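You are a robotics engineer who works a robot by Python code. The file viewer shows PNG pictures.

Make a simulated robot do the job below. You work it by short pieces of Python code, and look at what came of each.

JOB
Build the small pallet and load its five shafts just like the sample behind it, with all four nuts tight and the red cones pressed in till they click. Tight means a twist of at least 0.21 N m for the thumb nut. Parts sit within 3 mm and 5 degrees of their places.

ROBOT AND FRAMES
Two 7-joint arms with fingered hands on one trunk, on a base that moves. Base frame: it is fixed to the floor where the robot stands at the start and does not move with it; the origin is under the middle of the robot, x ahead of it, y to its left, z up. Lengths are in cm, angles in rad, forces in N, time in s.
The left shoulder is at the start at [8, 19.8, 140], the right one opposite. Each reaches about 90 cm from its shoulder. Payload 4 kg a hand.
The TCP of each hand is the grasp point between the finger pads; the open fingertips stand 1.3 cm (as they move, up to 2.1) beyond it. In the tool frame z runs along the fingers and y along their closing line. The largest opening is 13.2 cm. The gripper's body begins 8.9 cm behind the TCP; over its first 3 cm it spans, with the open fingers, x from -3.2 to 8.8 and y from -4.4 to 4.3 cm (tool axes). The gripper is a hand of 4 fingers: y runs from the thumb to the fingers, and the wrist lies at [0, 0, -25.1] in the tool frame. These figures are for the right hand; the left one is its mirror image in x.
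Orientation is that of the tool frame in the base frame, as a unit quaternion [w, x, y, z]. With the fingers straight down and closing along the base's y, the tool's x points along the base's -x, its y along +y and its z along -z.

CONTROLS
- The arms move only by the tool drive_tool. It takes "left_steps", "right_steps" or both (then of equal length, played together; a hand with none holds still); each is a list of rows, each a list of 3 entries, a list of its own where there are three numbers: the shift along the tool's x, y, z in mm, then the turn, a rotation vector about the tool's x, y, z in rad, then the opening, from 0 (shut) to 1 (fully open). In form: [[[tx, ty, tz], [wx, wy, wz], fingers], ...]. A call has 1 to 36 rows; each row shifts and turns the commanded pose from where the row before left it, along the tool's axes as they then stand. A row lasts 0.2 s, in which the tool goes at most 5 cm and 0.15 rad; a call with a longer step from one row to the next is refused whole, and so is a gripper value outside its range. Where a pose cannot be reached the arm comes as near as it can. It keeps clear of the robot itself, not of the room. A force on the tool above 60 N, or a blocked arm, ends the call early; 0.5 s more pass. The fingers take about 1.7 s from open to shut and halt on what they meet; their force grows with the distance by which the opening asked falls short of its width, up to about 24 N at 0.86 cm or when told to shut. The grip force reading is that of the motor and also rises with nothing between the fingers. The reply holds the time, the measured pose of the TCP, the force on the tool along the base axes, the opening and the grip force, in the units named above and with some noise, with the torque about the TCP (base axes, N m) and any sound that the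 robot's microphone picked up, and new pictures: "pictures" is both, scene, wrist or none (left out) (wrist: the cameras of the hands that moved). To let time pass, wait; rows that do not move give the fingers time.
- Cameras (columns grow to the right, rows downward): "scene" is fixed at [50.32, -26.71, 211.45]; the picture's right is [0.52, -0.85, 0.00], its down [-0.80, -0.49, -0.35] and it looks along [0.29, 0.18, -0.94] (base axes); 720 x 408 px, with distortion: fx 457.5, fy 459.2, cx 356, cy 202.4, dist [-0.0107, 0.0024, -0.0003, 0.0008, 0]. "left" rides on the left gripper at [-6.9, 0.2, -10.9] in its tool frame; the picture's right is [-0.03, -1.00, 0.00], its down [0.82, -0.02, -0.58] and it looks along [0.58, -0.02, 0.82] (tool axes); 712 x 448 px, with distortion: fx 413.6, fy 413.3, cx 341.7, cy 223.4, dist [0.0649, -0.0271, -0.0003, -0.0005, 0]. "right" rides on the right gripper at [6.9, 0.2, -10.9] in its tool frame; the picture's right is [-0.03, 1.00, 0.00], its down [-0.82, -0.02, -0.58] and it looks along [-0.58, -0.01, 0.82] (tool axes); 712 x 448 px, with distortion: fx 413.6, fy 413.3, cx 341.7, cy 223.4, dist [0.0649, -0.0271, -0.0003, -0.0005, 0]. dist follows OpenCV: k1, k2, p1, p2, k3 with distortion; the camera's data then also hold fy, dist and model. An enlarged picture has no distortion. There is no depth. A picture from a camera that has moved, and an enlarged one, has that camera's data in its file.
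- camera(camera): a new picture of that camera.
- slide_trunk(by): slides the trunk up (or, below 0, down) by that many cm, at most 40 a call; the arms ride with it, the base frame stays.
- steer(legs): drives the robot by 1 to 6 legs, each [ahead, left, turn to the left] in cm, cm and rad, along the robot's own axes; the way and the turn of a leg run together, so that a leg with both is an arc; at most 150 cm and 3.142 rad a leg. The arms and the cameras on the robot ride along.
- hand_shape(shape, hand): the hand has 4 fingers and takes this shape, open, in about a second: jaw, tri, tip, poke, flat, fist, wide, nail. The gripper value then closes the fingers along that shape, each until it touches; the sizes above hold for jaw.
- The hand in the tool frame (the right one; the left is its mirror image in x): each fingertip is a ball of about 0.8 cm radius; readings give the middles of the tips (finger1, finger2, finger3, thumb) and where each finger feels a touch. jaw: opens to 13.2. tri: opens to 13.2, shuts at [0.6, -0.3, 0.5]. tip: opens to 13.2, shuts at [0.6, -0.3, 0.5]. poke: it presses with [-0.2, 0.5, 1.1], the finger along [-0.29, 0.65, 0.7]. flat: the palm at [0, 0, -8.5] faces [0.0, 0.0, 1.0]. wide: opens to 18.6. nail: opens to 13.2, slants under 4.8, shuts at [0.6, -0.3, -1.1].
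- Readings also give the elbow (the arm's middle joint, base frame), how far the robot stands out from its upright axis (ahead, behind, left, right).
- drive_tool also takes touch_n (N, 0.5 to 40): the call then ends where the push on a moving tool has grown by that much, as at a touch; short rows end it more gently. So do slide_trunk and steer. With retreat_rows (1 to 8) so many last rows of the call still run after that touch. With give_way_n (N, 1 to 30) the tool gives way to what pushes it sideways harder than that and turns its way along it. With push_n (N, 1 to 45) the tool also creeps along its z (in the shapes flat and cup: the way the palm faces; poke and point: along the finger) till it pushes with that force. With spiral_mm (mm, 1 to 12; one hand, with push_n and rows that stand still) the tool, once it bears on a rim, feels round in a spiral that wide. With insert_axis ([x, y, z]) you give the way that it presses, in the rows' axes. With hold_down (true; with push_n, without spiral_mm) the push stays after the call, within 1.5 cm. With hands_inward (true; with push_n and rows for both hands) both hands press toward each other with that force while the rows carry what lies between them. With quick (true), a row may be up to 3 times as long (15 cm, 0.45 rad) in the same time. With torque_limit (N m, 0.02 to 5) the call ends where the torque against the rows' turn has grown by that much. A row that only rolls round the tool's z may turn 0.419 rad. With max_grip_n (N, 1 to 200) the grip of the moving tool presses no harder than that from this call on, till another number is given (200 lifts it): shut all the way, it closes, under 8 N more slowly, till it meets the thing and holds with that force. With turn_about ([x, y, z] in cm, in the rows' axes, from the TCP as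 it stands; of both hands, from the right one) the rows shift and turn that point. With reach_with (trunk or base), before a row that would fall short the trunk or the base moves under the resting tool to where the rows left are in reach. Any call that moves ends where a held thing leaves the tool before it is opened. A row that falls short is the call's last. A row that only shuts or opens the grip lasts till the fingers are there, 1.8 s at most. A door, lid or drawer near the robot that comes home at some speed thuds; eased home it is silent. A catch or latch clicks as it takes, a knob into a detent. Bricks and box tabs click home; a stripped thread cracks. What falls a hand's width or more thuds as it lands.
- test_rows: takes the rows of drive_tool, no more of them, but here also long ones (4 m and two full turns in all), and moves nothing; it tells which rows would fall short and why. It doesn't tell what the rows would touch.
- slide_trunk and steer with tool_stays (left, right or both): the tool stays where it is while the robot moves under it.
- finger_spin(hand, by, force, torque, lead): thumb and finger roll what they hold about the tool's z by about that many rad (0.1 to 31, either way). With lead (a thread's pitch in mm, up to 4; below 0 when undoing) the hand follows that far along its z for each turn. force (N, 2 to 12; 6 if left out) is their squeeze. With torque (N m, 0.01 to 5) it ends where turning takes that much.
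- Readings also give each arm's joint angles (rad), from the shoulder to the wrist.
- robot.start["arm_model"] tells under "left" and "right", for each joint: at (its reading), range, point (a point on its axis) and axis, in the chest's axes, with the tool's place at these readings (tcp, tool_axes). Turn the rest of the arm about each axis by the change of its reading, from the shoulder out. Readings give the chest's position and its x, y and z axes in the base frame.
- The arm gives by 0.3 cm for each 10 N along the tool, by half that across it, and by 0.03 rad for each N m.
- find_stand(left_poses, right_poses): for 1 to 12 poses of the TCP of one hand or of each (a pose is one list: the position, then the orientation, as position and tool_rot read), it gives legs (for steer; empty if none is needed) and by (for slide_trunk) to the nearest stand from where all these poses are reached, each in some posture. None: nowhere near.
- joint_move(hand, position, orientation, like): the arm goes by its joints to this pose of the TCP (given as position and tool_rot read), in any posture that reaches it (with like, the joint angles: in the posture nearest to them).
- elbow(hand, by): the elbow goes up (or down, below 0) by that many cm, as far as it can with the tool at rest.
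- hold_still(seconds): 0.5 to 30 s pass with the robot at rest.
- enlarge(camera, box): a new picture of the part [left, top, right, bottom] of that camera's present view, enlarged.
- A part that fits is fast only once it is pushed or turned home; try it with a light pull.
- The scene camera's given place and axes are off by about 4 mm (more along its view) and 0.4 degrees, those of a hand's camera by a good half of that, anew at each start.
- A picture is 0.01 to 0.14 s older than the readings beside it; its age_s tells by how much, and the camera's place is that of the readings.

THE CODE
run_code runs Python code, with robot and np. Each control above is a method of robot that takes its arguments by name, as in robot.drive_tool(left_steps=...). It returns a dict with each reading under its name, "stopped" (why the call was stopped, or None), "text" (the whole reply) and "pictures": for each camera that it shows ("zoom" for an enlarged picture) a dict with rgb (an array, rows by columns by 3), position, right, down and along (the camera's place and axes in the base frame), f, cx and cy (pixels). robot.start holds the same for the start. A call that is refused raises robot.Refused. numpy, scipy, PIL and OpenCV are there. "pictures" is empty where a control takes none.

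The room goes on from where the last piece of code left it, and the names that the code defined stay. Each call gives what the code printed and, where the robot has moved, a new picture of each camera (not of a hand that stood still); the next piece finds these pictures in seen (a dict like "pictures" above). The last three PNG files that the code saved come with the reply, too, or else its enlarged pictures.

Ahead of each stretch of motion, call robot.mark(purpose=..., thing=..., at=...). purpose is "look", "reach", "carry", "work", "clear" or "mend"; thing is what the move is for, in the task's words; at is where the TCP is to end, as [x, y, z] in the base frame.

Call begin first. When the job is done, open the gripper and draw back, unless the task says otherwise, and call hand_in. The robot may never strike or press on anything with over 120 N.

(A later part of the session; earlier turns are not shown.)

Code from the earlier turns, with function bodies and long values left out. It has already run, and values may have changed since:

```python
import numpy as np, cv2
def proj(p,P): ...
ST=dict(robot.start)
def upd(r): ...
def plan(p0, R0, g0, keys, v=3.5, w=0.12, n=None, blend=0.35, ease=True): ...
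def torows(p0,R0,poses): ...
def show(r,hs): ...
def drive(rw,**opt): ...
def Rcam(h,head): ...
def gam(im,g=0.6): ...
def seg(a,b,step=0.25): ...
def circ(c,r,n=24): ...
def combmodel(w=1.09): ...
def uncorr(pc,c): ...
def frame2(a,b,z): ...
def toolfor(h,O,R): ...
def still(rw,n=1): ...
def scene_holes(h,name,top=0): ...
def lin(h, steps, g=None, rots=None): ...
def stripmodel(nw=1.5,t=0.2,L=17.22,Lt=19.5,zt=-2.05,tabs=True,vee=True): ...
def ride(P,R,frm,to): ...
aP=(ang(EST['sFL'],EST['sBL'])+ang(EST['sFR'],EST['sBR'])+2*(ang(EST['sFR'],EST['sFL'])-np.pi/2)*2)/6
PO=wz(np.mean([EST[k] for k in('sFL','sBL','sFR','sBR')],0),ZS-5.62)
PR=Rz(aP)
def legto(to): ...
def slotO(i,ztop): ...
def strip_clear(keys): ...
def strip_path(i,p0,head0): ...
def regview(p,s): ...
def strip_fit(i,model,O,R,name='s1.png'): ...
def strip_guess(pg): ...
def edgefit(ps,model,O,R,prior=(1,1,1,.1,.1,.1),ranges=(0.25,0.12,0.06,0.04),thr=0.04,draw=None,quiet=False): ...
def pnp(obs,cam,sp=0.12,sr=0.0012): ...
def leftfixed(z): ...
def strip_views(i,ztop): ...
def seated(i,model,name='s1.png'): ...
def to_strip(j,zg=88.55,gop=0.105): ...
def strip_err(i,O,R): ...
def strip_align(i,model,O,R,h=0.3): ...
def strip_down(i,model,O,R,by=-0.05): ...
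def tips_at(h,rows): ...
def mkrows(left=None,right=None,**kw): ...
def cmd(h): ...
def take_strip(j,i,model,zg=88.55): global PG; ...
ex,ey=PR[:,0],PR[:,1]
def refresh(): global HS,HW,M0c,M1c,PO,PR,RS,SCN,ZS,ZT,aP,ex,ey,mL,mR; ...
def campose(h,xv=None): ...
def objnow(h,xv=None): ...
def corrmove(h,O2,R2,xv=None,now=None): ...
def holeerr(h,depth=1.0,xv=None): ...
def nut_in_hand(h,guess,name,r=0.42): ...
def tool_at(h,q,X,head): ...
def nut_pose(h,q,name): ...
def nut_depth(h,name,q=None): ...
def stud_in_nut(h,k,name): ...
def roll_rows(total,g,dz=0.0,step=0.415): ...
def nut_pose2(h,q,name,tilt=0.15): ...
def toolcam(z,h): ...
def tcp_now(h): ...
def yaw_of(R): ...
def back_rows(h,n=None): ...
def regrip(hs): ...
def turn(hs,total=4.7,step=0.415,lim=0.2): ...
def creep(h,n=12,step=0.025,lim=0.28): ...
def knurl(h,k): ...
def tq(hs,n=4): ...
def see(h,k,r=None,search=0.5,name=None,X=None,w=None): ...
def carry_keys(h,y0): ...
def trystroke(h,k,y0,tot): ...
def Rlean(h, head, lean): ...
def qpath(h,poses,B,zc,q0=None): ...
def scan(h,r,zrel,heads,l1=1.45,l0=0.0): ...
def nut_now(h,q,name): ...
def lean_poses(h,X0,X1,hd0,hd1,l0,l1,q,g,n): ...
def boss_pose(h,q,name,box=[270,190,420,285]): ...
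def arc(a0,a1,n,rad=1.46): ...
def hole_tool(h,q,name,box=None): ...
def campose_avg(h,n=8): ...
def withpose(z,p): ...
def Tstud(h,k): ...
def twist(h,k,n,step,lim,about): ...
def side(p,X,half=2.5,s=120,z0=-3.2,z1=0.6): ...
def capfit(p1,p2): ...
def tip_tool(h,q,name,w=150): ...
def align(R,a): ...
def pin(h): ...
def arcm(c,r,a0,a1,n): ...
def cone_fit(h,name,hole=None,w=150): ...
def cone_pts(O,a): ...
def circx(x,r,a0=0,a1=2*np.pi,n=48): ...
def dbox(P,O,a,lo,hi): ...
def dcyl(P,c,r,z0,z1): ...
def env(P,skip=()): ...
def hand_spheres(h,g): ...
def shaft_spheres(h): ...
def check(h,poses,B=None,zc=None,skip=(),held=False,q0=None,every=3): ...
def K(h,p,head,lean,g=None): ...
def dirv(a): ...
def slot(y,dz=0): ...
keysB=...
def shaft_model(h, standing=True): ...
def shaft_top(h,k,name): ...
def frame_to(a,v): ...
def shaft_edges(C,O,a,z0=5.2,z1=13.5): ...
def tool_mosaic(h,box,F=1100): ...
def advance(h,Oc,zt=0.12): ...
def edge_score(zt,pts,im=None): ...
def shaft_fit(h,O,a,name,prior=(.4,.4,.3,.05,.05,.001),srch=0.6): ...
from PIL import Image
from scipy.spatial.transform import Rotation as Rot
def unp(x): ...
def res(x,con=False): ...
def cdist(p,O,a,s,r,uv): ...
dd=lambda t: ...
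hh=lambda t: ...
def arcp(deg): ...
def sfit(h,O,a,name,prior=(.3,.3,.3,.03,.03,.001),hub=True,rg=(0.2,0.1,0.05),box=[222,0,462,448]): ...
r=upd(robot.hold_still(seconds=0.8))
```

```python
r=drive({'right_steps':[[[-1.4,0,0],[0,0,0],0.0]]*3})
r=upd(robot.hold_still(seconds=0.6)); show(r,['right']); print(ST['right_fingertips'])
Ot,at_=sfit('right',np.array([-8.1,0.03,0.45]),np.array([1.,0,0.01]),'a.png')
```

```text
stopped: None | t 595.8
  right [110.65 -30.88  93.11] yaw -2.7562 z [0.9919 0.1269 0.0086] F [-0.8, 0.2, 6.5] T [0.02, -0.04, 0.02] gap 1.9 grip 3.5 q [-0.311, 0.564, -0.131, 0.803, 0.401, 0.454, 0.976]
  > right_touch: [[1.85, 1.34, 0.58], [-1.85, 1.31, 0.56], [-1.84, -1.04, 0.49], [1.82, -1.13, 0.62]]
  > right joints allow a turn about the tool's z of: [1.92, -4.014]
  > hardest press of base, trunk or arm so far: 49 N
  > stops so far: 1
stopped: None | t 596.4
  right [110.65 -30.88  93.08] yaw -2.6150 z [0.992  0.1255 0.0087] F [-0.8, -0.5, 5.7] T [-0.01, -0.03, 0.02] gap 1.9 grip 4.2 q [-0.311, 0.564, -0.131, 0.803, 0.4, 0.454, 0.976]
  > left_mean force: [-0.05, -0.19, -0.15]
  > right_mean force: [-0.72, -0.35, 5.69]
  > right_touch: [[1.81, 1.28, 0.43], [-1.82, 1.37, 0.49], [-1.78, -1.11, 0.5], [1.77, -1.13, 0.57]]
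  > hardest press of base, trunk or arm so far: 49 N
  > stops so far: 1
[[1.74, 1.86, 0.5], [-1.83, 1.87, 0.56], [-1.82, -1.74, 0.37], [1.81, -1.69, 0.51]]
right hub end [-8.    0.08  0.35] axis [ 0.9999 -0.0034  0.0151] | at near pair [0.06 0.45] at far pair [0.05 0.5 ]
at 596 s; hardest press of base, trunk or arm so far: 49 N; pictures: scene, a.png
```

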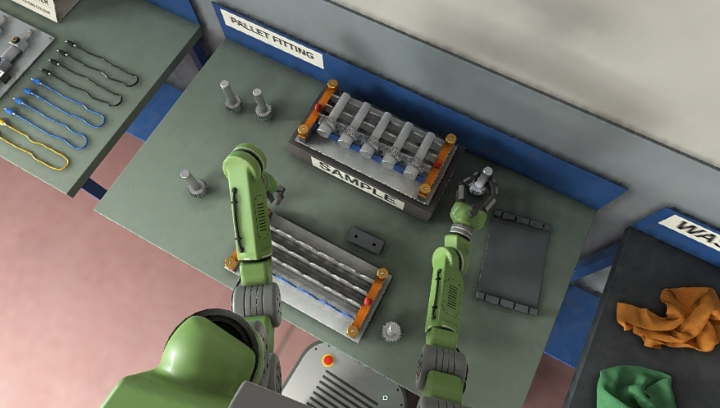

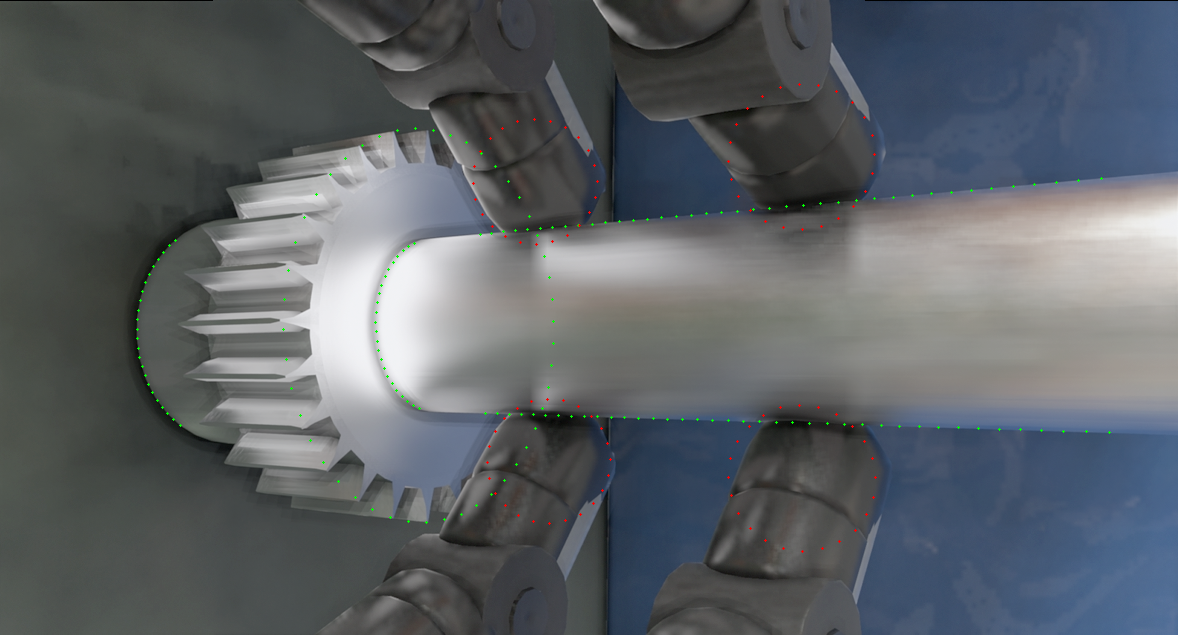

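```python
robot.mark(purpose='reach',thing='shaft',at=[110.6,-30.9,93.1])
r=drive({'right_steps':[[[1.7,0,0],[0,0,0],0.0],[[1.7,0,0],[0,0,0],0.0],[[0,0,0],[0,0,0],0.0],[[0,0,0],[0,0,0],0.0],[[0,0,0],[0,0,0],0.0]]},max_grip_n=10)
print(ST['right_fingertips'])
Ot,at_=sfit('right',np.array([-8.0,0.06,0.4]),np.array([1.,0,0.01]),'a.png')
```

```text
stopped: None | t 597.4
  right [110.6  -30.91  93.12] yaw -2.2918 z [0.9917 0.1285 0.0015] F [1.9, 0.6, 1.7] T [0.01, -0.04, 0.03] gap 1.77 grip 10.0 q [-0.309, 0.543, -0.12, 0.831, 0.433, 0.428, 0.955]
  > left_mean force: [0.1, -0.37, -0.14]
  > right_mean force: [2.1, 0.82, 1.43]
  > right_touch: [[1.79, 1.38, 0.51], [-1.78, 1.26, 0.49], [-1.83, -1.1, 0.46], [1.91, -1.18, 0.59]]
  > right joints allow a turn about the tool's z of: [1.92, -4.014]
  > hardest press of base, trunk or arm so far: 49 N
  > stops so far: 1
[[1.78, 1.82, 0.41], [-1.82, 1.79, 0.59], [-1.79, -1.56, 0.48], [1.92, -1.57, 0.45]]
right hub end [-8.03  0.06  0.45] axis [ 1.     -0.001   0.0054] | at near pair [0.06 0.49] at far pair [0.05 0.51]
at 597 s; hardest press of base, trunk or arm so far: 49 N; pictures: scene, right, a.png
```

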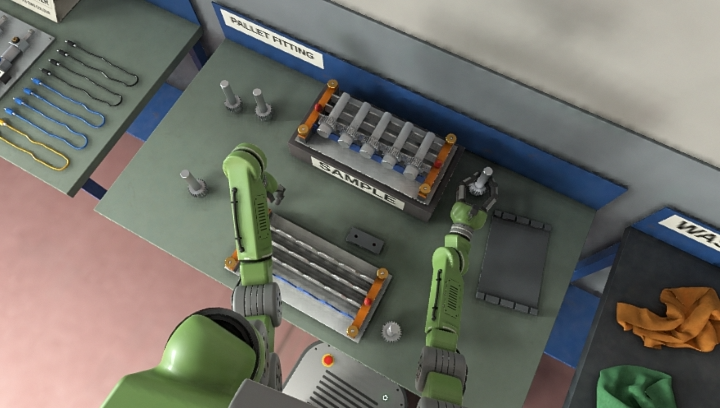

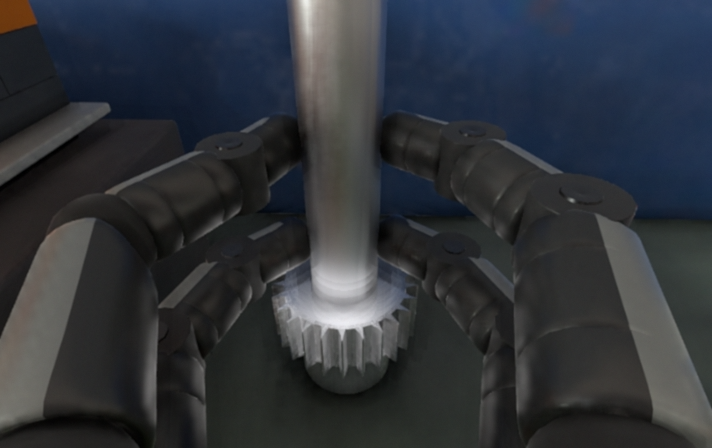

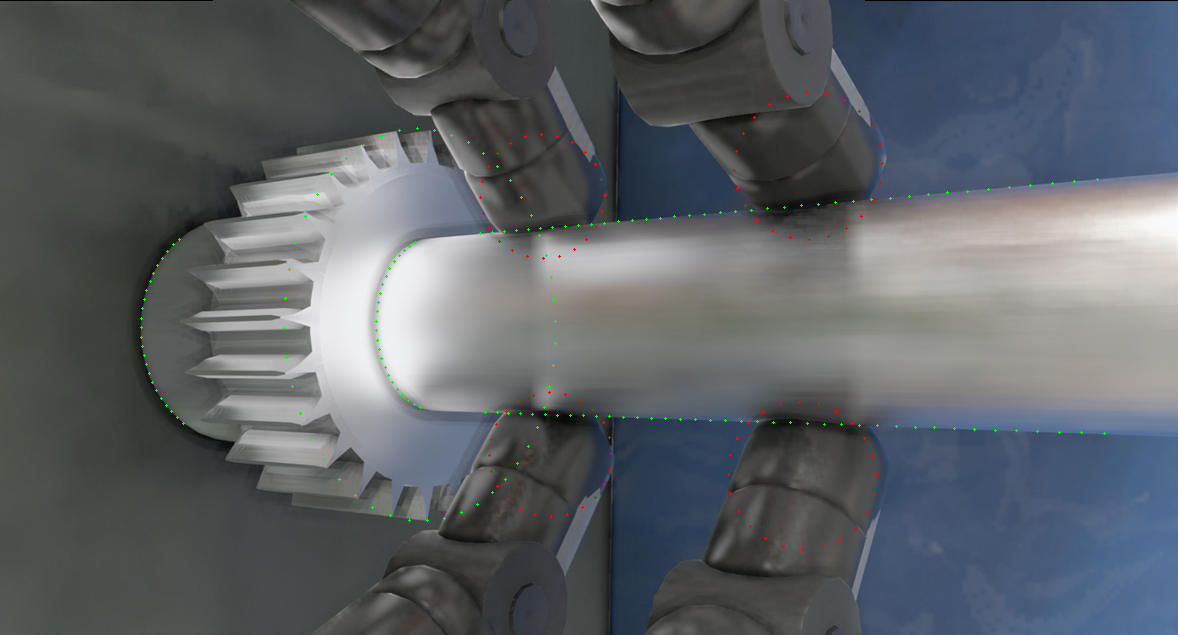

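```python
robot.mark(purpose='carry',thing='shaft',at=[110.6,-30.9,93.6])
r=drive({'right_steps':[[[0,0,0.3],[0,0,0],0.0],[[1.5,0,0.2],[0,0,0],0.0],[[2.5,0,0],[0,0,0],0.0],[[2.5,0,0],[0,0,0],0.0],[[1.5,0,0],[0,0,0],0.0]]+[[[0,0,0],[0,0,0],0.0]]*3},max_grip_n=14)
print(ST['right_fingertips'])
Ot,at_=sfit('right',np.array([-8.0,0.06,0.4]),np.array([1.,0,0.01]),'a.png')
```

```text
stopped: None | t 599.1
  right [110.72 -30.97  93.67] yaw -0.5243 z [ 0.9919  0.1271 -0.0041] F [-0.3, 0.9, -7.6] T [0.03, 0.0, -0.01] gap 1.81 grip 13.4 q [-0.311, 0.52, -0.099, 0.864, 0.494, 0.396, 0.906]
  > left_mean force: [-0.01, 0.06, 0.18]
  > right_mean force: [0.07, -0.11, -8.64]
  > right_touch: [[1.83, 1.32, 0.51], [-1.75, 1.33, 0.48], [-1.81, -1.14, 0.54], [1.78, -1.07, 0.46]]
  > right joints allow a turn about the tool's z of: [2.094, -4.014]
  > hardest press of base, trunk or arm so far: 49 N
  > stops so far: 1
[[1.78, 1.82, 0.41], [-1.82, 1.79, 0.59], [-1.79, -1.56, 0.48], [1.84, -1.6, 0.42]]
right hub end [-8.1   0.07  0.39] axis [ 1.     -0.0013  0.0079] | at near pair [0.06 0.44] at far pair [0.05 0.47]
at 599 s; hardest press of base, trunk or arm so far: 49 N; pictures: scene, right, a.png
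```

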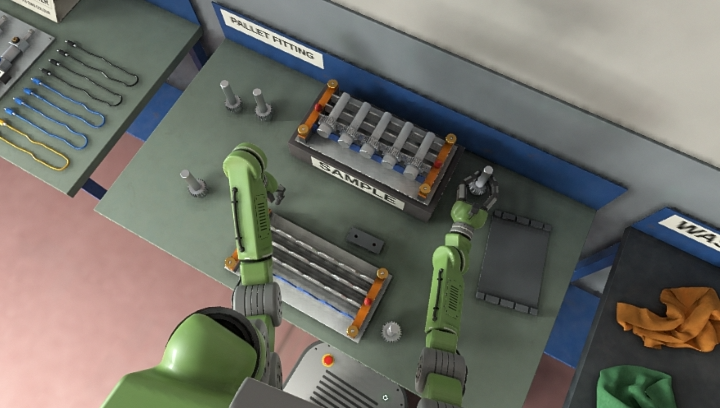

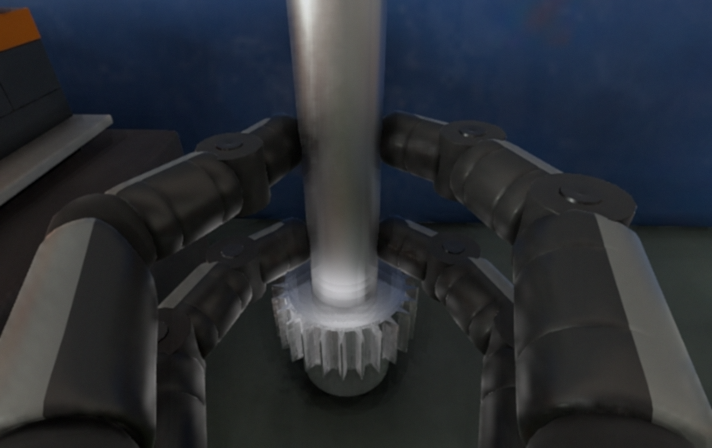

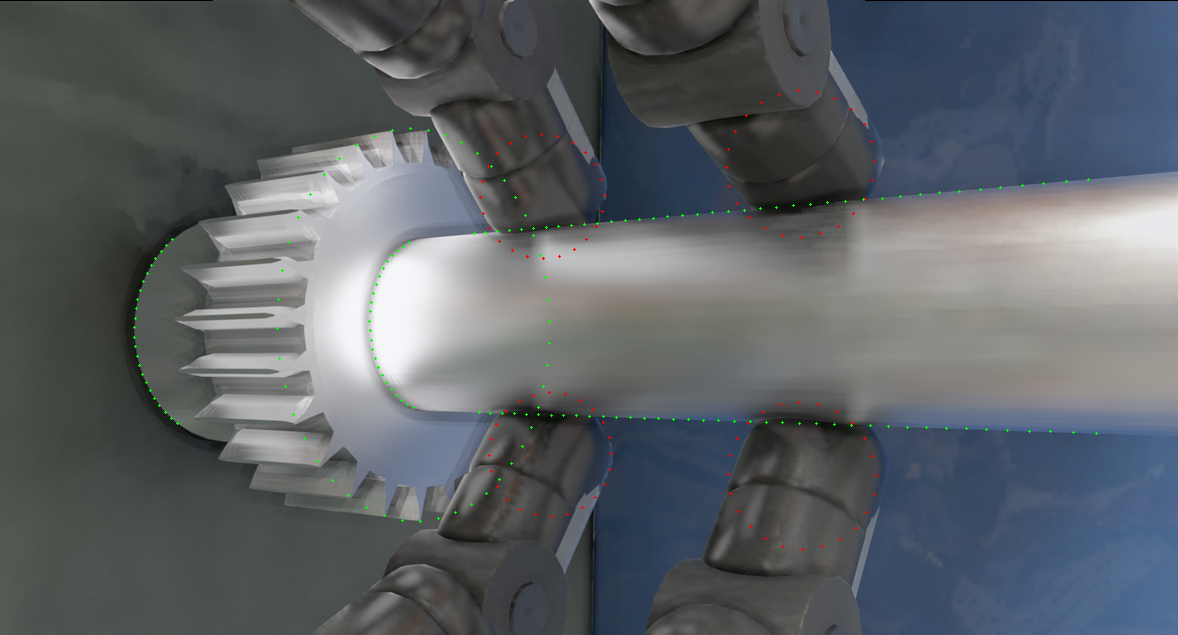

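```python
r=upd(robot.hold_still(seconds=3)); show(r,['right']); print(ST['right_fingertips'])
Ot,at_=sfit('right',Ot,at_,'a.png')
```

```text
stopped: None | t 602.1
  right [110.73 -30.96  93.69] yaw -0.7217 z [ 0.9919  0.127  -0.0026] F [0.7, 0.2, -7.5] T [0.02, 0.04, -0.01] gap 1.8 grip 13.9 q [-0.311, 0.52, -0.099, 0.864, 0.492, 0.396, 0.908]
  > left_mean force: [0.0, 0.11, 0.14]
  > right_mean force: [-0.14, -0.02, -8.64]
  > right_touch: [[1.8, 1.28, 0.45], [-1.75, 1.36, 0.56], [-1.82, -1.1, 0.54], [1.76, -1.07, 0.54]]
  > hardest press of base, trunk or arm so far: 49 N
  > stops so far: 1
[[1.78, 1.82, 0.41], [-1.82, 1.79, 0.59], [-1.79, -1.56, 0.48], [1.84, -1.6, 0.42]]
right hub end [-8.11  0.09  0.41] axis [ 1.     -0.0045  0.0063] | at near pair [0.06 0.45] at far pair [0.05 0.47]
at 602 s; hardest press of base, trunk or arm so far: 49 N; pictures: scene, right, a.png
```

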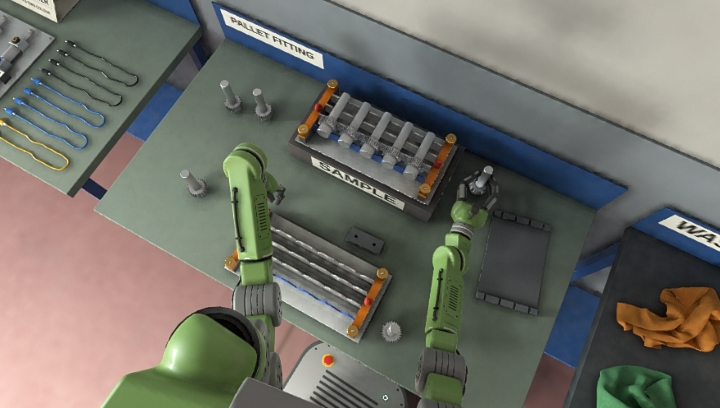

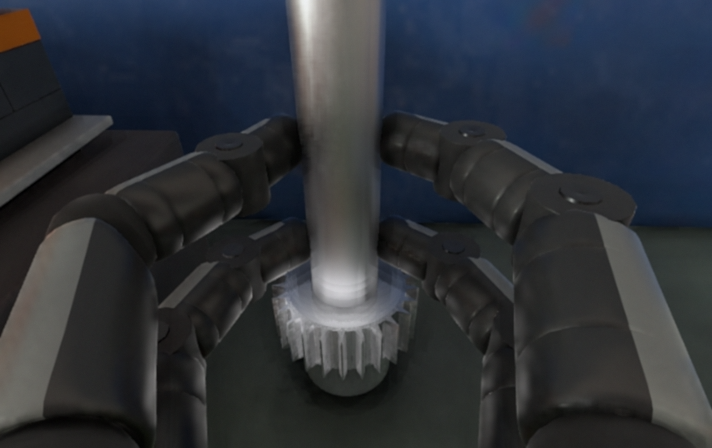

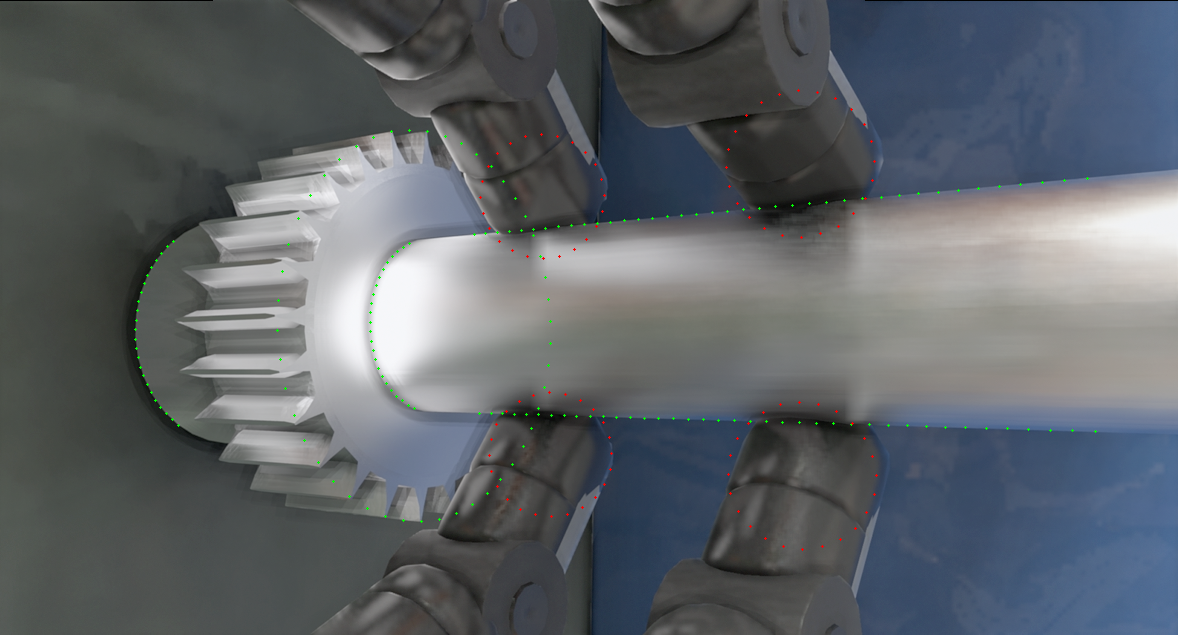

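```python
r=drive({'right_steps':[[[0,0,0],[0,0,0],0.0]]*3},max_grip_n=17)
Ot,at_=sfit('right',Ot,at_,'a.png')
if abs((Ot+at_*8.1)[2]-0.46)<0.08:
    r=drive({'right_steps':[[[0,0,0],[0,0,0],0.0]]*4},max_grip_n=20); print(ST['right_fingertips'])
    Ot,at_=sfit('right',Ot,at_,'a.png')
for k in keysB: print(k[0].round(1),k[1][:,2].round(2),k[1][:,0].round(2),k[2])
```

```text
stopped: None | t 602.8
  right [110.73 -30.96  93.69] yaw -0.3993 z [ 0.9917  0.1284 -0.0027] F [-0.3, 0.4, -8.0] T [-0.01, 0.04, 0.03] gap 1.77 grip 17.0 q [-0.311, 0.52, -0.099, 0.864, 0.492, 0.396, 0.908]
  > left_mean force: [0.23, 0.04, -0.09]
  > right_mean force: [0.24, 0.06, -8.5]
  > right_touch: [[1.82, 1.24, 0.47], [-1.84, 1.29, 0.51], [-1.79, -1.1, 0.33], [1.81, -1.1, 0.52]]
  > right joints allow a turn about the tool's z of: [2.094, -4.014]
  > hardest press of base, trunk or arm so far: 49 N
  > stops so far: 1
right hub end [-8.11  0.12  0.37] axis [ 0.9999 -0.0072  0.0101] | at near pair [0.07 0.43] at far pair [0.04 0.47]
stopped: None | t 603.7
  right [110.73 -30.96  93.69] yaw -0.3993 z [ 0.9917  0.1284 -0.0027] F [0.3, 0.0, -7.8] T [0.03, 0.05, 0.01] gap 1.78 grip 20.3 q [-0.311, 0.52, -0.099, 0.864, 0.492, 0.396, 0.908]
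  > left_mean force: [-0.12, 0.01, -0.05]
  > right_mean force: [0.12, 0.25, -8.78]
  > right_touch: [[1.76, 1.16, 0.52], [-1.76, 1.32, 0.45], [-1.8, -1.09, 0.43], [1.75, -1.12, 0.44]]
  > right joints allow a turn about the tool's z of: [2.094, -4.014]
  > hardest press of base, trunk or arm so far: 49 N
  > stops so far: 1
[[1.83, 1.7, 0.52], [-1.82, 1.79, 0.59], [-1.79, -1.63, 0.41], [1.84, -1.6, 0.42]]
right hub end [-8.11  0.12  0.34] axis [ 0.9999 -0.0081  0.0122] | at near pair [0.07 0.42] at far pair [0.04 0.46]
[104.  -40.  101.5] [ 0.97 -0.25 -0.07] [ 0.07 -0.02  1.  ] None
[ 93.  -39.  101.5] [ 0.78 -0.33 -0.54] [ 0.5  -0.21  0.84] None
[ 79.  -28.  100.5] [ 0.42 -0.11 -0.9 ] [ 0.87 -0.22  0.43] None
[ 67.3 -15.7  97.8] [ 0.  0. -1.] [1.   0.06 0.  ] None
at 604 s; hardest press of base, trunk or arm so far: 49 N; pictures: scene, a.png
```

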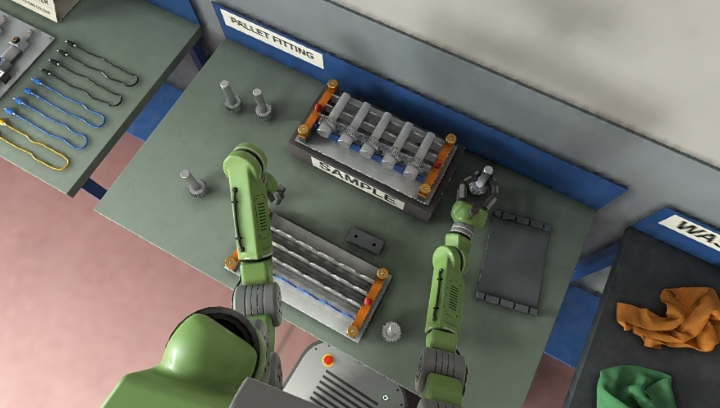

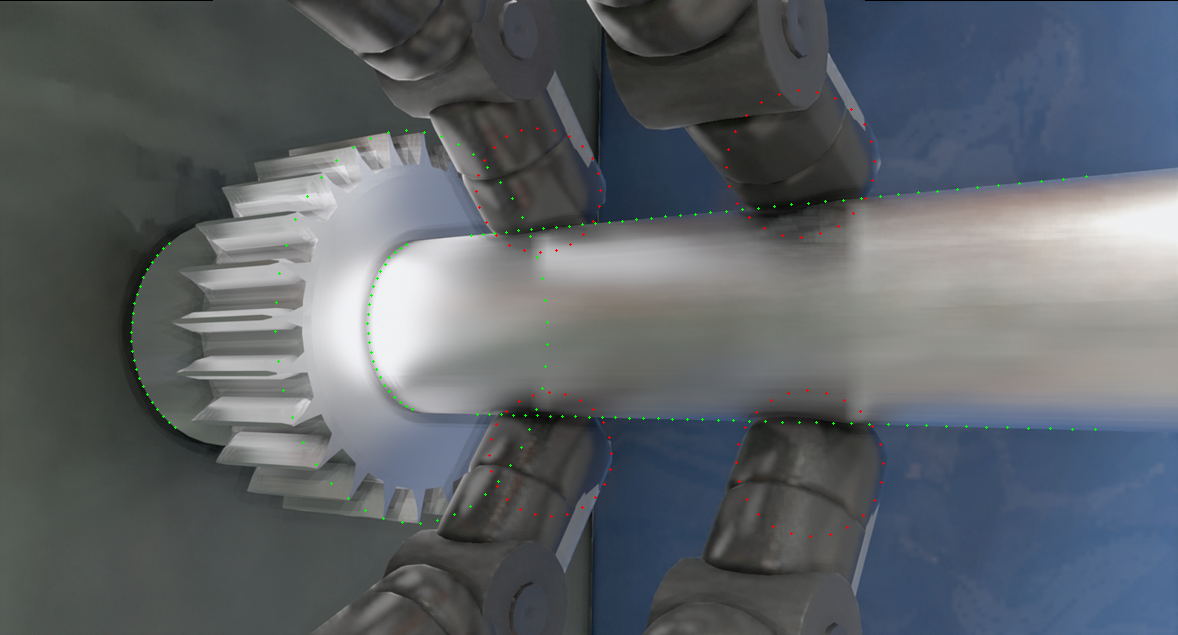

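```python
robot.mark(purpose='mend',thing='shaft',at=[110.6,-30.9,93.1])
rows=[[[-2.5,0,0],[0,0,0],0.0]]*2+[[[-1.9,0,0],[0,0,0],0.0]]*2+[[[-1.8,0,0],[0,-0.003,0],0.0]]*6
r=drive({'right_steps':rows+[[[0,0,0],[0,0,0],0.0]]*3})
Ot,at_=sfit('right',Ot,at_,'a.png',rg=(0.3,0.2,0.1,0.05))
```

```text
stopped: None | t 606.4
  right [110.86 -30.97  93.07] yaw -2.1506 z [0.9919 0.127  0.0046] F [-3.3, -0.4, 14.0] T [-0.03, -0.03, -0.02] gap 1.79 grip 20.0 q [-0.307, 0.581, -0.134, 0.777, 0.387, 0.461, 0.99]
  > left_mean force: [0.29, 0.02, 0.02]
  > right_mean force: [-3.19, -0.42, 13.87]
  > right_touch: [[1.87, 1.34, 0.48], [-1.84, 1.32, 0.37], [-1.73, -1.09, 0.38], [1.79, -1.11, 0.56]]
  > right joints allow a turn about the tool's z of: [1.92, -4.014]
  > hardest press of base, trunk or arm so far: 49 N
  > stops so far: 1
right hub end [-8.    0.12  0.29] axis [ 0.9999 -0.0065  0.0155] | at near pair [0.07 0.38] at far pair [0.05 0.44]
at 606 s; hardest press of base, trunk or arm so far: 49 N; pictures: scene, right, a.png
```

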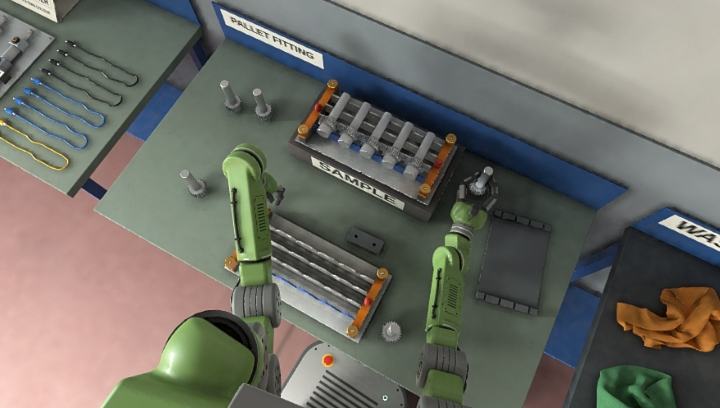

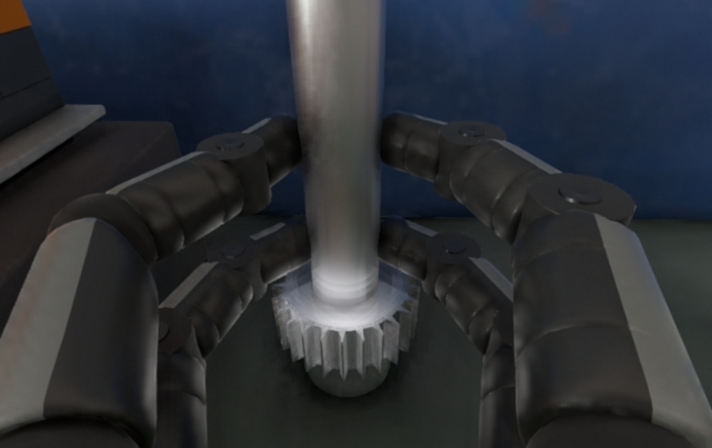

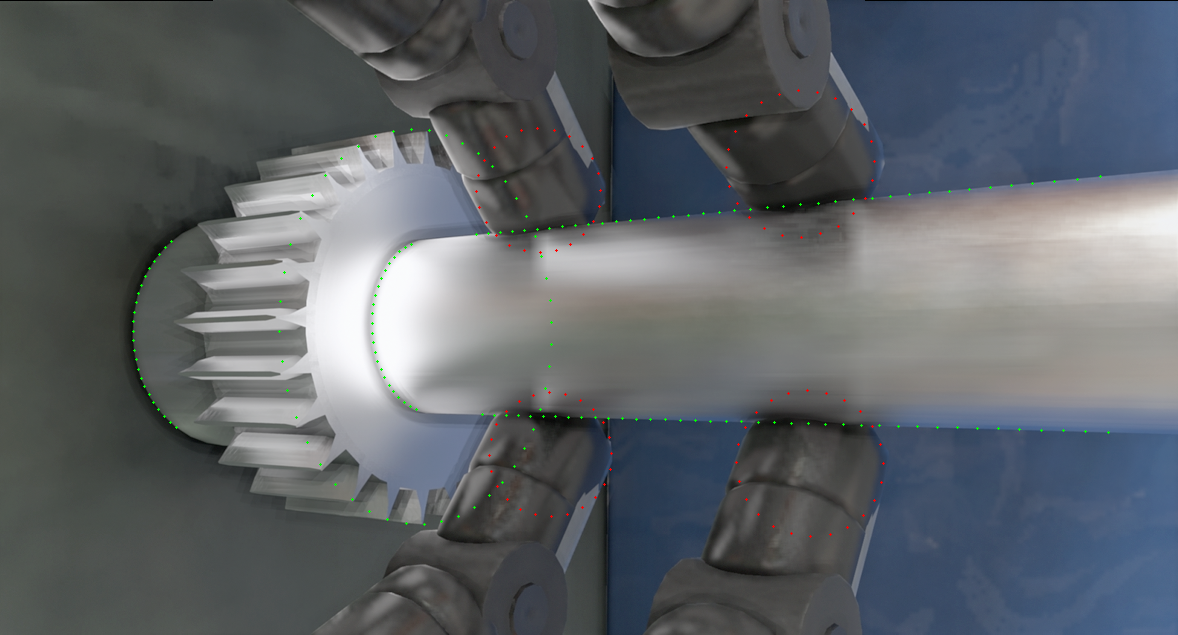

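```python
rows=[[[-1.6,0,-0.55],[0,-0.003,0],0.0]]*4
r=drive({'right_steps':rows+[[[0,0,0],[0,0,0],0.0]]*3})
Ot,at_=sfit('right',Ot,at_,'a.png',rg=(0.3,0.2,0.1,0.05))
```

```text
stopped: None | t 607.9
  right [110.86 -30.93  93.03] yaw -1.5107 z [9.928e-01 1.200e-01 1.000e-04] F [0.4, -2.6, 20.9] T [-0.05, -0.05, -0.06] gap 1.96 grip 20.0 q [-0.311, 0.583, -0.133, 0.771, 0.41, 0.461, 0.965]
  > left_mean force: [0.09, 0.1, 0.36]
  > right_mean force: [0.4, -1.96, 20.68]
  > right_touch: [[1.76, 1.28, 0.39], [-1.82, 1.4, 0.37], [-1.77, -1.14, 0.38], [1.83, -1.16, 0.47]]
  > right joints allow a turn about the tool's z of: [1.92, -4.014]
  > hardest press of base, trunk or arm so far: 49 N
  > stops so far: 1
right hub end [-7.95  0.11  0.34] axis [ 1.     -0.0032  0.0079] | at near pair [0.09 0.39] at far pair [0.07 0.41]
at 608 s; hardest press of base, trunk or arm so far: 49 N; pictures: scene, right, a.png
```

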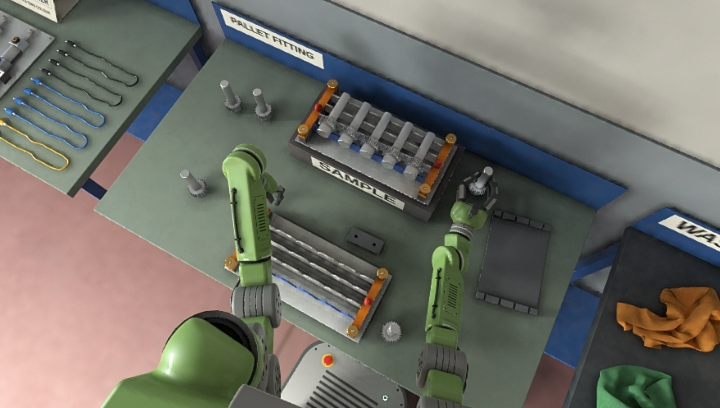

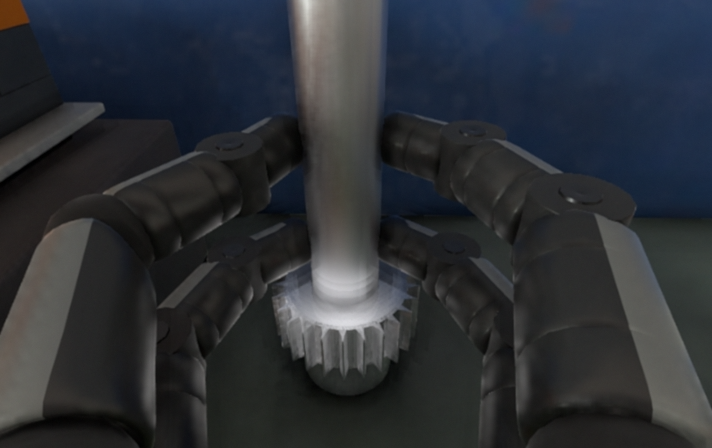

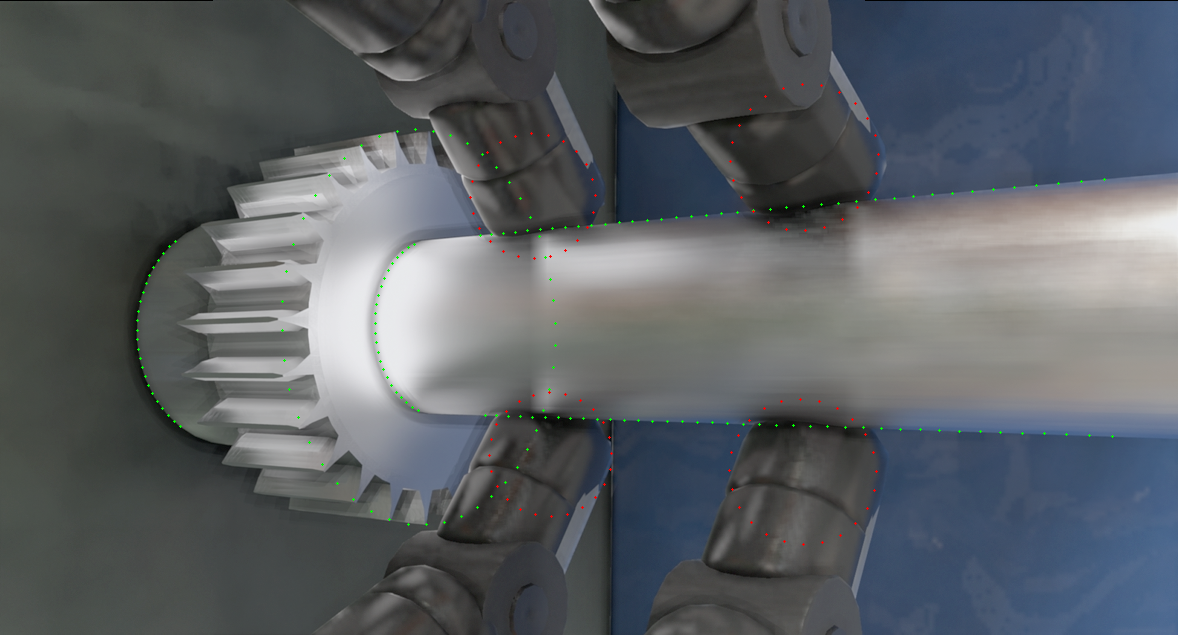

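```python
rows=[[[-1.7,-0.2,-0.3],[0,-0.002,0],0.0]]*3
r=drive({'right_steps':rows+[[[0,0,0],[0,0,0],0.0]]*3}); print(ST['right_fingertips'])
Ot,at_=sfit('right',Ot,at_,'a.png',rg=(0.3,0.2,0.1,0.05))
```

```text
stopped: None | t 609.2
  right [110.8  -30.9   93.05] yaw -2.2968 z [0.9929 0.1185 0.006 ] F [0.0, -4.0, 25.9] T [-0.11, -0.07, -0.07] gap 1.97 grip 19.8 q [-0.312, 0.599, -0.141, 0.747, 0.386, 0.483, 0.981]
  > left_mean force: [0.22, -0.04, -0.15]
  > right_mean force: [-0.41, -3.78, 25.99]
  > right_touch: [[1.78, 1.22, 0.49], [-1.83, 1.29, 0.41], [-1.76, -0.96, 0.4], [1.94, -1.11, 0.53]]
  > right joints allow a turn about the tool's z of: [1.92, -4.014]
  > hardest press of base, trunk or arm so far: 49 N
  > stops so far: 1
[[1.75, 1.79, 0.5], [-1.82, 1.79, 0.59], [-1.82, -1.55, 0.32], [1.93, -1.6, 0.54]]
right hub end [-7.93  0.14  0.28] axis [ 0.9999 -0.0056  0.0136] | at near pair [0.1  0.37] at far pair [0.08 0.41]
at 609 s; hardest press of base, trunk or arm so far: 49 N; pictures: scene, right, a.png
```

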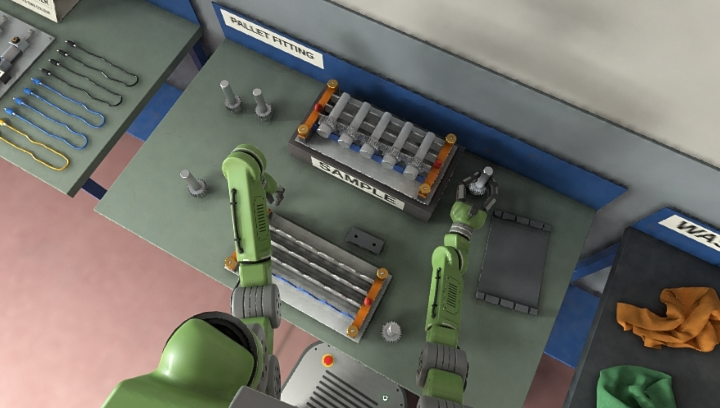

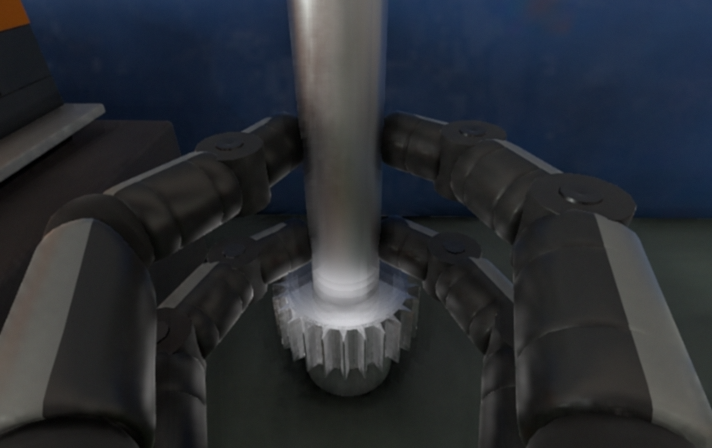

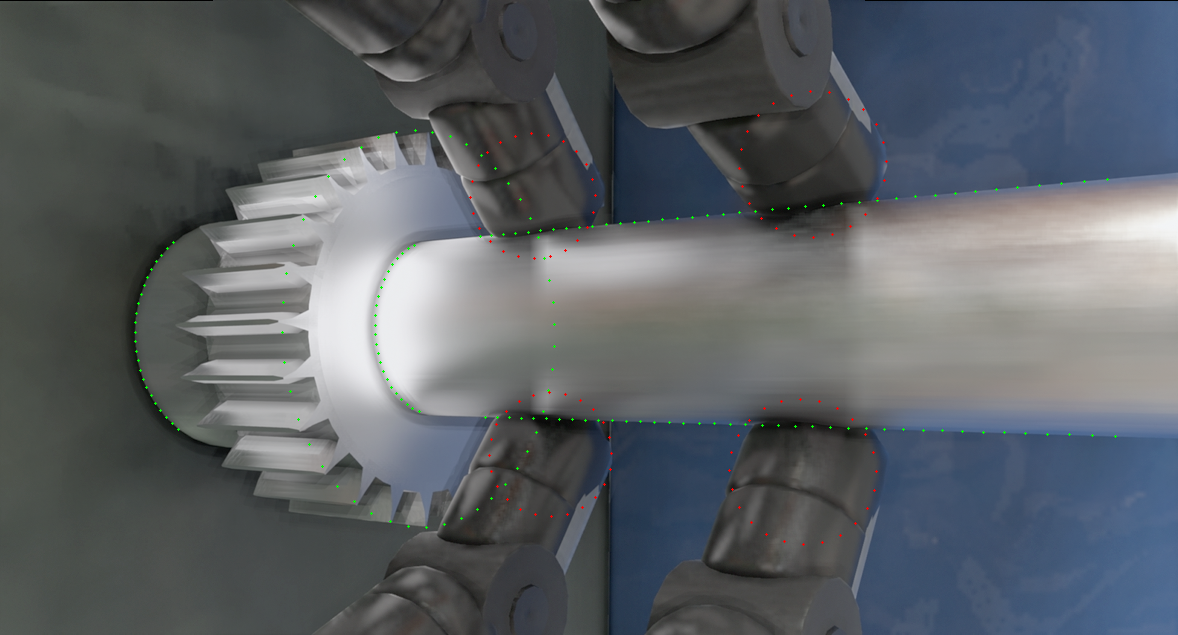

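```python
def shaft_spheres(h,L=8.05):
    s=1 if h=='right' else -1
    o=[[s*(d-L),0,0.4,r] for d,r in((1.0,1.9),(3.4,2.8),(6,1.2),(9,1.2),(11,1.2),(13,1.3))]+[[s*(0.2-L),y,0.4+z,0.25] for y,z in((1.7,0),(-1.7,0),(0,1.7),(0,-1.7))]
    return np.array(o)
def Rslot(h,roll): return Rot.from_rotvec(ex*roll).as_matrix()@Rcam(h,aP)   # roll>0: fingers point toward +y
def slotpose(h,y,dz,roll=0,O=None,a=None):
    s=1 if h=='right' else -1; R=Rslot(h,roll)
    if a is not None:
        v=R@(np.array(a)/np.linalg.norm(a)); w=np.cross(v,ex); R=Rot.from_rotvec(w).as_matrix()@R
    O=np.array([-8.05*s,0.05,0.4]) if O is None else np.array(O)
    return PO+PR@np.array([-7.0,y,5.22+dz])-R@O,R
print(ex,slotpose('right',-13.2,0,-0.18))
STAND=['h1','h3','h4','h5']
pS=np.array([110.7,-30.96,94.2]); RS=Rlean('right',0.127,np.pi/2)
for zc,dzs in((134.4,0),):
    pe,Re=slotpose('right',-13.2,3.6,-0.18)
    keys=[K('right',[107,-34,96.0],-0.1,1.5),K('right',[100,-37,96.5],-0.33,1.25),K('right',[92,-36,96.5],-0.4,0.9),K('right',[80,-27,97],-0.25,0.42),(pe+[2,-1,1],Re,None),(pe,Re,None)]
    ps_=plan(pS,RS,0,keys,v=2.2,w=0.07)
    check('right',ps_,zc=zc,held=True,every=3)
```

```text
[0.99814515 0.06087908 0.        ] (array([ 66.54699069, -15.591393  ,  91.85050527]), array([[ 9.98145148e-01,  5.98955023e-02,  1.08991563e-02],
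       [ 6.08790835e-02, -9.82018809e-01, -1.78697500e-01],
       [ 4.03171744e-19,  1.79029573e-01, -9.83843693e-01]]))
right n 32 ik err 0.001 max dq 0.30 {'table': (0.4, 0, 26), 'plinth': (2.9, 0, 18), 'pallet': (0.4, 31, 27), 'rack': (3.0, 6, 26), 'h1': (1.9, 7, 39)}
    0 [-0.32  0.48 -0.07  0.91  0.64  0.38  0.77] 0.0
    3 [-0.38  0.25  0.19  1.01  1.33  0.53  0.02] 0.0
    6 [-0.44  0.05  0.43  1.1   1.69  0.8  -0.46] 0.0
    9 [-0.5  -0.08  0.59  1.19  1.82  1.12 -0.75] 0.0
    12 [-0.53 -0.19  0.74  1.28  1.93  1.42 -1.  ] 0.0
    15 [-0.58 -0.27  0.87  1.33  1.97  1.71 -1.21] 0.0
    18 [-0.64 -0.31  0.99  1.33  1.99  1.98 -1.39] 0.0
    21 [-0.69 -0.33  1.1   1.28  2.    2.22 -1.53] 0.0
    24 [-0.78 -0.29  1.21  1.09  1.92  2.45 -1.7 ] 0.0
    27 [-0.87 -0.19  1.29  0.84  1.86  2.63 -1.84] 0.0
    30 [-0.96 -0.11  1.29  0.7   1.85  2.72 -1.87] 0.0
    31 [-0.98 -0.12  1.28  0.72  1.86  2.72 -1.86] 0.0
at 609 s; hardest press of base, trunk or arm so far: 49 N; pictures: none, as the robot has not moved
```

```python
pe,Re=slotpose('right',-13.2,4.4,-0.18)
keys=[K('right',[107,-33,95.4],-0.05,1.5),K('right',[100,-34.5,95.2],-0.28,1.25),K('right',[93,-34.5,94.5],-0.35,0.9),K('right',[86,-31,93],-0.25,0.45),K('right',[79,-27.5,94.5],-0.05,0.15),(pe+[4,-3,0.8],Re,None),(pe,Re,None)]
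ps_=plan(pS,RS,0,keys,v=2.2,w=0.07)
check('right',ps_,zc=134.4,held=True,every=3)
p0,R0=cmd('right'); print(p0,R0[:,2])
un=[(p0+(pS-p0)*a,R0@Rot.from_rotvec(Rot.from_matrix(R0.T@RS).as_rotvec()*a).as_matrix(),0) for a in(0.3,0.65,1)]
print(len(ps_)); print(robot.test_rows(right_steps=torows(p0,R0,un+ps_[::2]+[ps_[-1]]))['text'])
for i,(p,R,g) in enumerate(ps_):
    S=shaft_spheres('right'); P=p+S[:,:3]@R.T
    if i%3==0: print(i,p.round(1),'lean %.2f'%np.arccos(-R[2,2]),'low %.1f'%((P[:,2]-S[:,3]).min()-85.05),(P[0]).round(1))
```

```text
right n 35 ik err 0.000 max dq 0.32 {'table': (0.3, 0, 26), 'plinth': (2.8, 0, 18), 'pallet': (0.5, 28, 27), 'rack': (3.7, 3, 27), 'h1': (1.0, 7, 39)}
    0 [-0.32  0.48 -0.07  0.91  0.65  0.37  0.76] 0.0
    3 [-0.39  0.21  0.23  1.02  1.4   0.53 -0.05] 0.0
    6 [-0.48  0.02  0.46  1.09  1.72  0.83 -0.5 ] 0.0
    9 [-0.53 -0.09  0.61  1.17  1.86  1.14 -0.78] 0.0
    12 [-0.55 -0.18  0.75  1.23  1.98  1.41 -1.01] 0.0
    15 [-0.55 -0.23  0.86  1.25  2.08  1.64 -1.22] 0.0
    18 [-0.54 -0.25  0.94  1.23  2.16  1.85 -1.4 ] 0.0
    21 [-0.54 -0.26  1.04  1.18  2.19  2.06 -1.59] 0.0
    24 [-0.55 -0.28  1.16  1.1   2.19  2.29 -1.8 ] 0.0
    27 [-0.68 -0.26  1.27  0.95  2.05  2.49 -1.9 ] 0.0
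    30 [-0.83 -0.16  1.36  0.7   1.89  2.66 -1.95] 0.0
    33 [-0.96 -0.13  1.34  0.67  1.86  2.72 -1.87] 0.0
    34 [-0.98 -0.12  1.33  0.67  1.85  2.72 -1.86] 0.0
[110.22778131 -31.00491377  90.7323012 ] [ 0.99137381  0.12617182 -0.03547742]
35
every row is in reach
right fingertips at the last pose, as now bent (base frame): [[68.5, -17.3, 96.0], [64.9, -17.6, 96.0], [64.7, -14.3, 95.5], [68.4, -14.1, 95.4]]
0 [110.3 -31.2  94.3] lean 1.56 low 0.3 [110.6 -31.2  87.3]
3 [106.7 -33.   95.3] lean 1.49 low 1.3 [106.5 -33.   88.3]
6 [102.4 -34.   95.3] lean 1.34 low 1.4 [101.2 -33.7  88.3]
9 [ 98.3 -34.5  95. ] lean 1.16 low 1.4 [ 95.9 -33.8  88.4]
12 [ 94.3 -34.4  94.6] lean 0.96 low 1.7 [ 90.8 -33.2  88.6]
15 [ 90.8 -33.4  94. ] lean 0.76 low 1.8 [ 86.2 -31.9  88.9]
18 [ 87.7 -31.8  93.4] lean 0.56 low 2.1 [ 82.1 -30.3  89.3]
21 [ 84.1 -30.1  93.4] lean 0.37 low 3.3 [ 77.8 -28.8  90.5]
24 [ 80.1 -28.   94.3] lean 0.20 low 5.1 [ 73.3 -27.4  92.5]
27 [ 75.9 -24.2  95.4] lean 0.12 low 6.7 [ 68.9 -24.2  94.4]
30 [ 71.5 -19.6  96.8] lean 0.16 low 8.4 [ 64.5 -20.   96.2]
33 [ 67.1 -16.   96.4] lean 0.18 low 8.1 [ 60.1 -16.5  96. ]
at 609 s; hardest press of base, trunk or arm so far: 49 N; pictures: scene
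```

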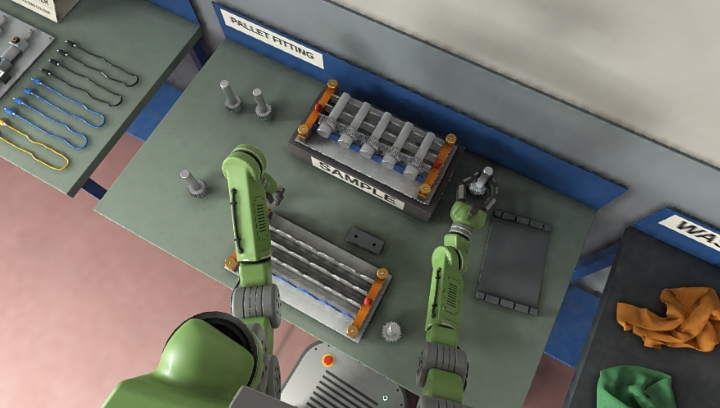

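```python
pe,Re=slotpose('right',-13.2,4.0,-0.18)
keys=[K('right',[107,-34,96.2],-0.1,1.48),K('right',[101,-37.5,96.6],-0.33,1.22),K('right',[93.5,-37.5,95.8],-0.4,0.87),K('right',[86,-33,94.5],-0.25,0.42),K('right',[79,-27.5,96.0],-0.05,0.15),(pe+[4,-3,1.6],Re,None),(pe,Re,None)]
ps_=plan(pS,RS,0,keys,v=2.2,w=0.07)
check('right',ps_,zc=134.4,held=True,every=30)
print(len(ps_)); print(robot.test_rows(right_steps=torows(p0,R0,un+ps_[::2]+[ps_[-1]]))['text'])
for i,(p,R,g) in enumerate(ps_):
    S=shaft_spheres('right'); P=p+S[:,:3]@R.T
    if i%3==0: print(i,p.round(1),'lean %.2f'%np.arccos(-R[2,2]),'low %.1f'%((P[:,2]-S[:,3]).min()-85.05),(P[0]).round(1))
```

```text
right n 36 ik err 0.000 max dq 0.32 {'table': (0.4, 0, 26), 'plinth': (2.9, 0, 18), 'pallet': (0.8, 35, 27), 'rack': (2.7, 7, 26), 'h1': (2.8, 6, 39)}
    0 [-0.31  0.48 -0.07  0.91  0.65  0.37  0.76] 0.0
    30 [-0.79 -0.21  1.38  0.75  1.93  2.61 -1.93] 0.0
    35 [-0.98 -0.13  1.33  0.67  1.88  2.69 -1.83] 0.0
36
every row is in reach
right fingertips at the last pose, as now bent (base frame): [[68.5, -17.3, 95.6], [64.9, -17.5, 95.6], [64.7, -14.2, 95.1], [68.4, -14.0, 95.0]]
0 [110.4 -31.2  94.4] lean 1.56 low 0.4 [110.7 -31.2  87.3]
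3 [107.6 -33.5  95.8] lean 1.49 low 1.8 [107.5 -33.5  88.8]
6 [104.2 -35.7  96.4] lean 1.36 low 2.5 [103.1 -35.4  89.4]
9 [100.5 -37.3  96.5] lean 1.20 low 2.8 [ 98.4 -36.6  89.8]
12 [ 96.2 -37.5  96.1] lean 1.00 low 3.0 [ 93.  -36.2  90. ]
15 [ 92.3 -36.7  95.6] lean 0.80 low 3.2 [ 88.  -35.1  90.3]
18 [ 89.1 -34.8  95. ] lean 0.60 low 3.5 [ 83.8 -33.2  90.7]
21 [ 85.7 -32.7  94.7] lean 0.41 low 4.4 [ 79.6 -31.1  91.5]
24 [ 81.5 -29.5  95.5] lean 0.25 low 6.1 [ 74.8 -28.7  93.3]
27 [ 77.2 -25.6  96.3] lean 0.13 low 7.5 [ 70.3 -25.4  95.1]
30 [ 72.8 -21.   97.1] lean 0.14 low 8.6 [ 65.8 -21.3  96.4]
33 [ 68.2 -16.8  96.5] lean 0.18 low 8.3 [ 61.1 -17.3  96.1]
at 609 s; hardest press of base, trunk or arm so far: 49 N; pictures: scene
```

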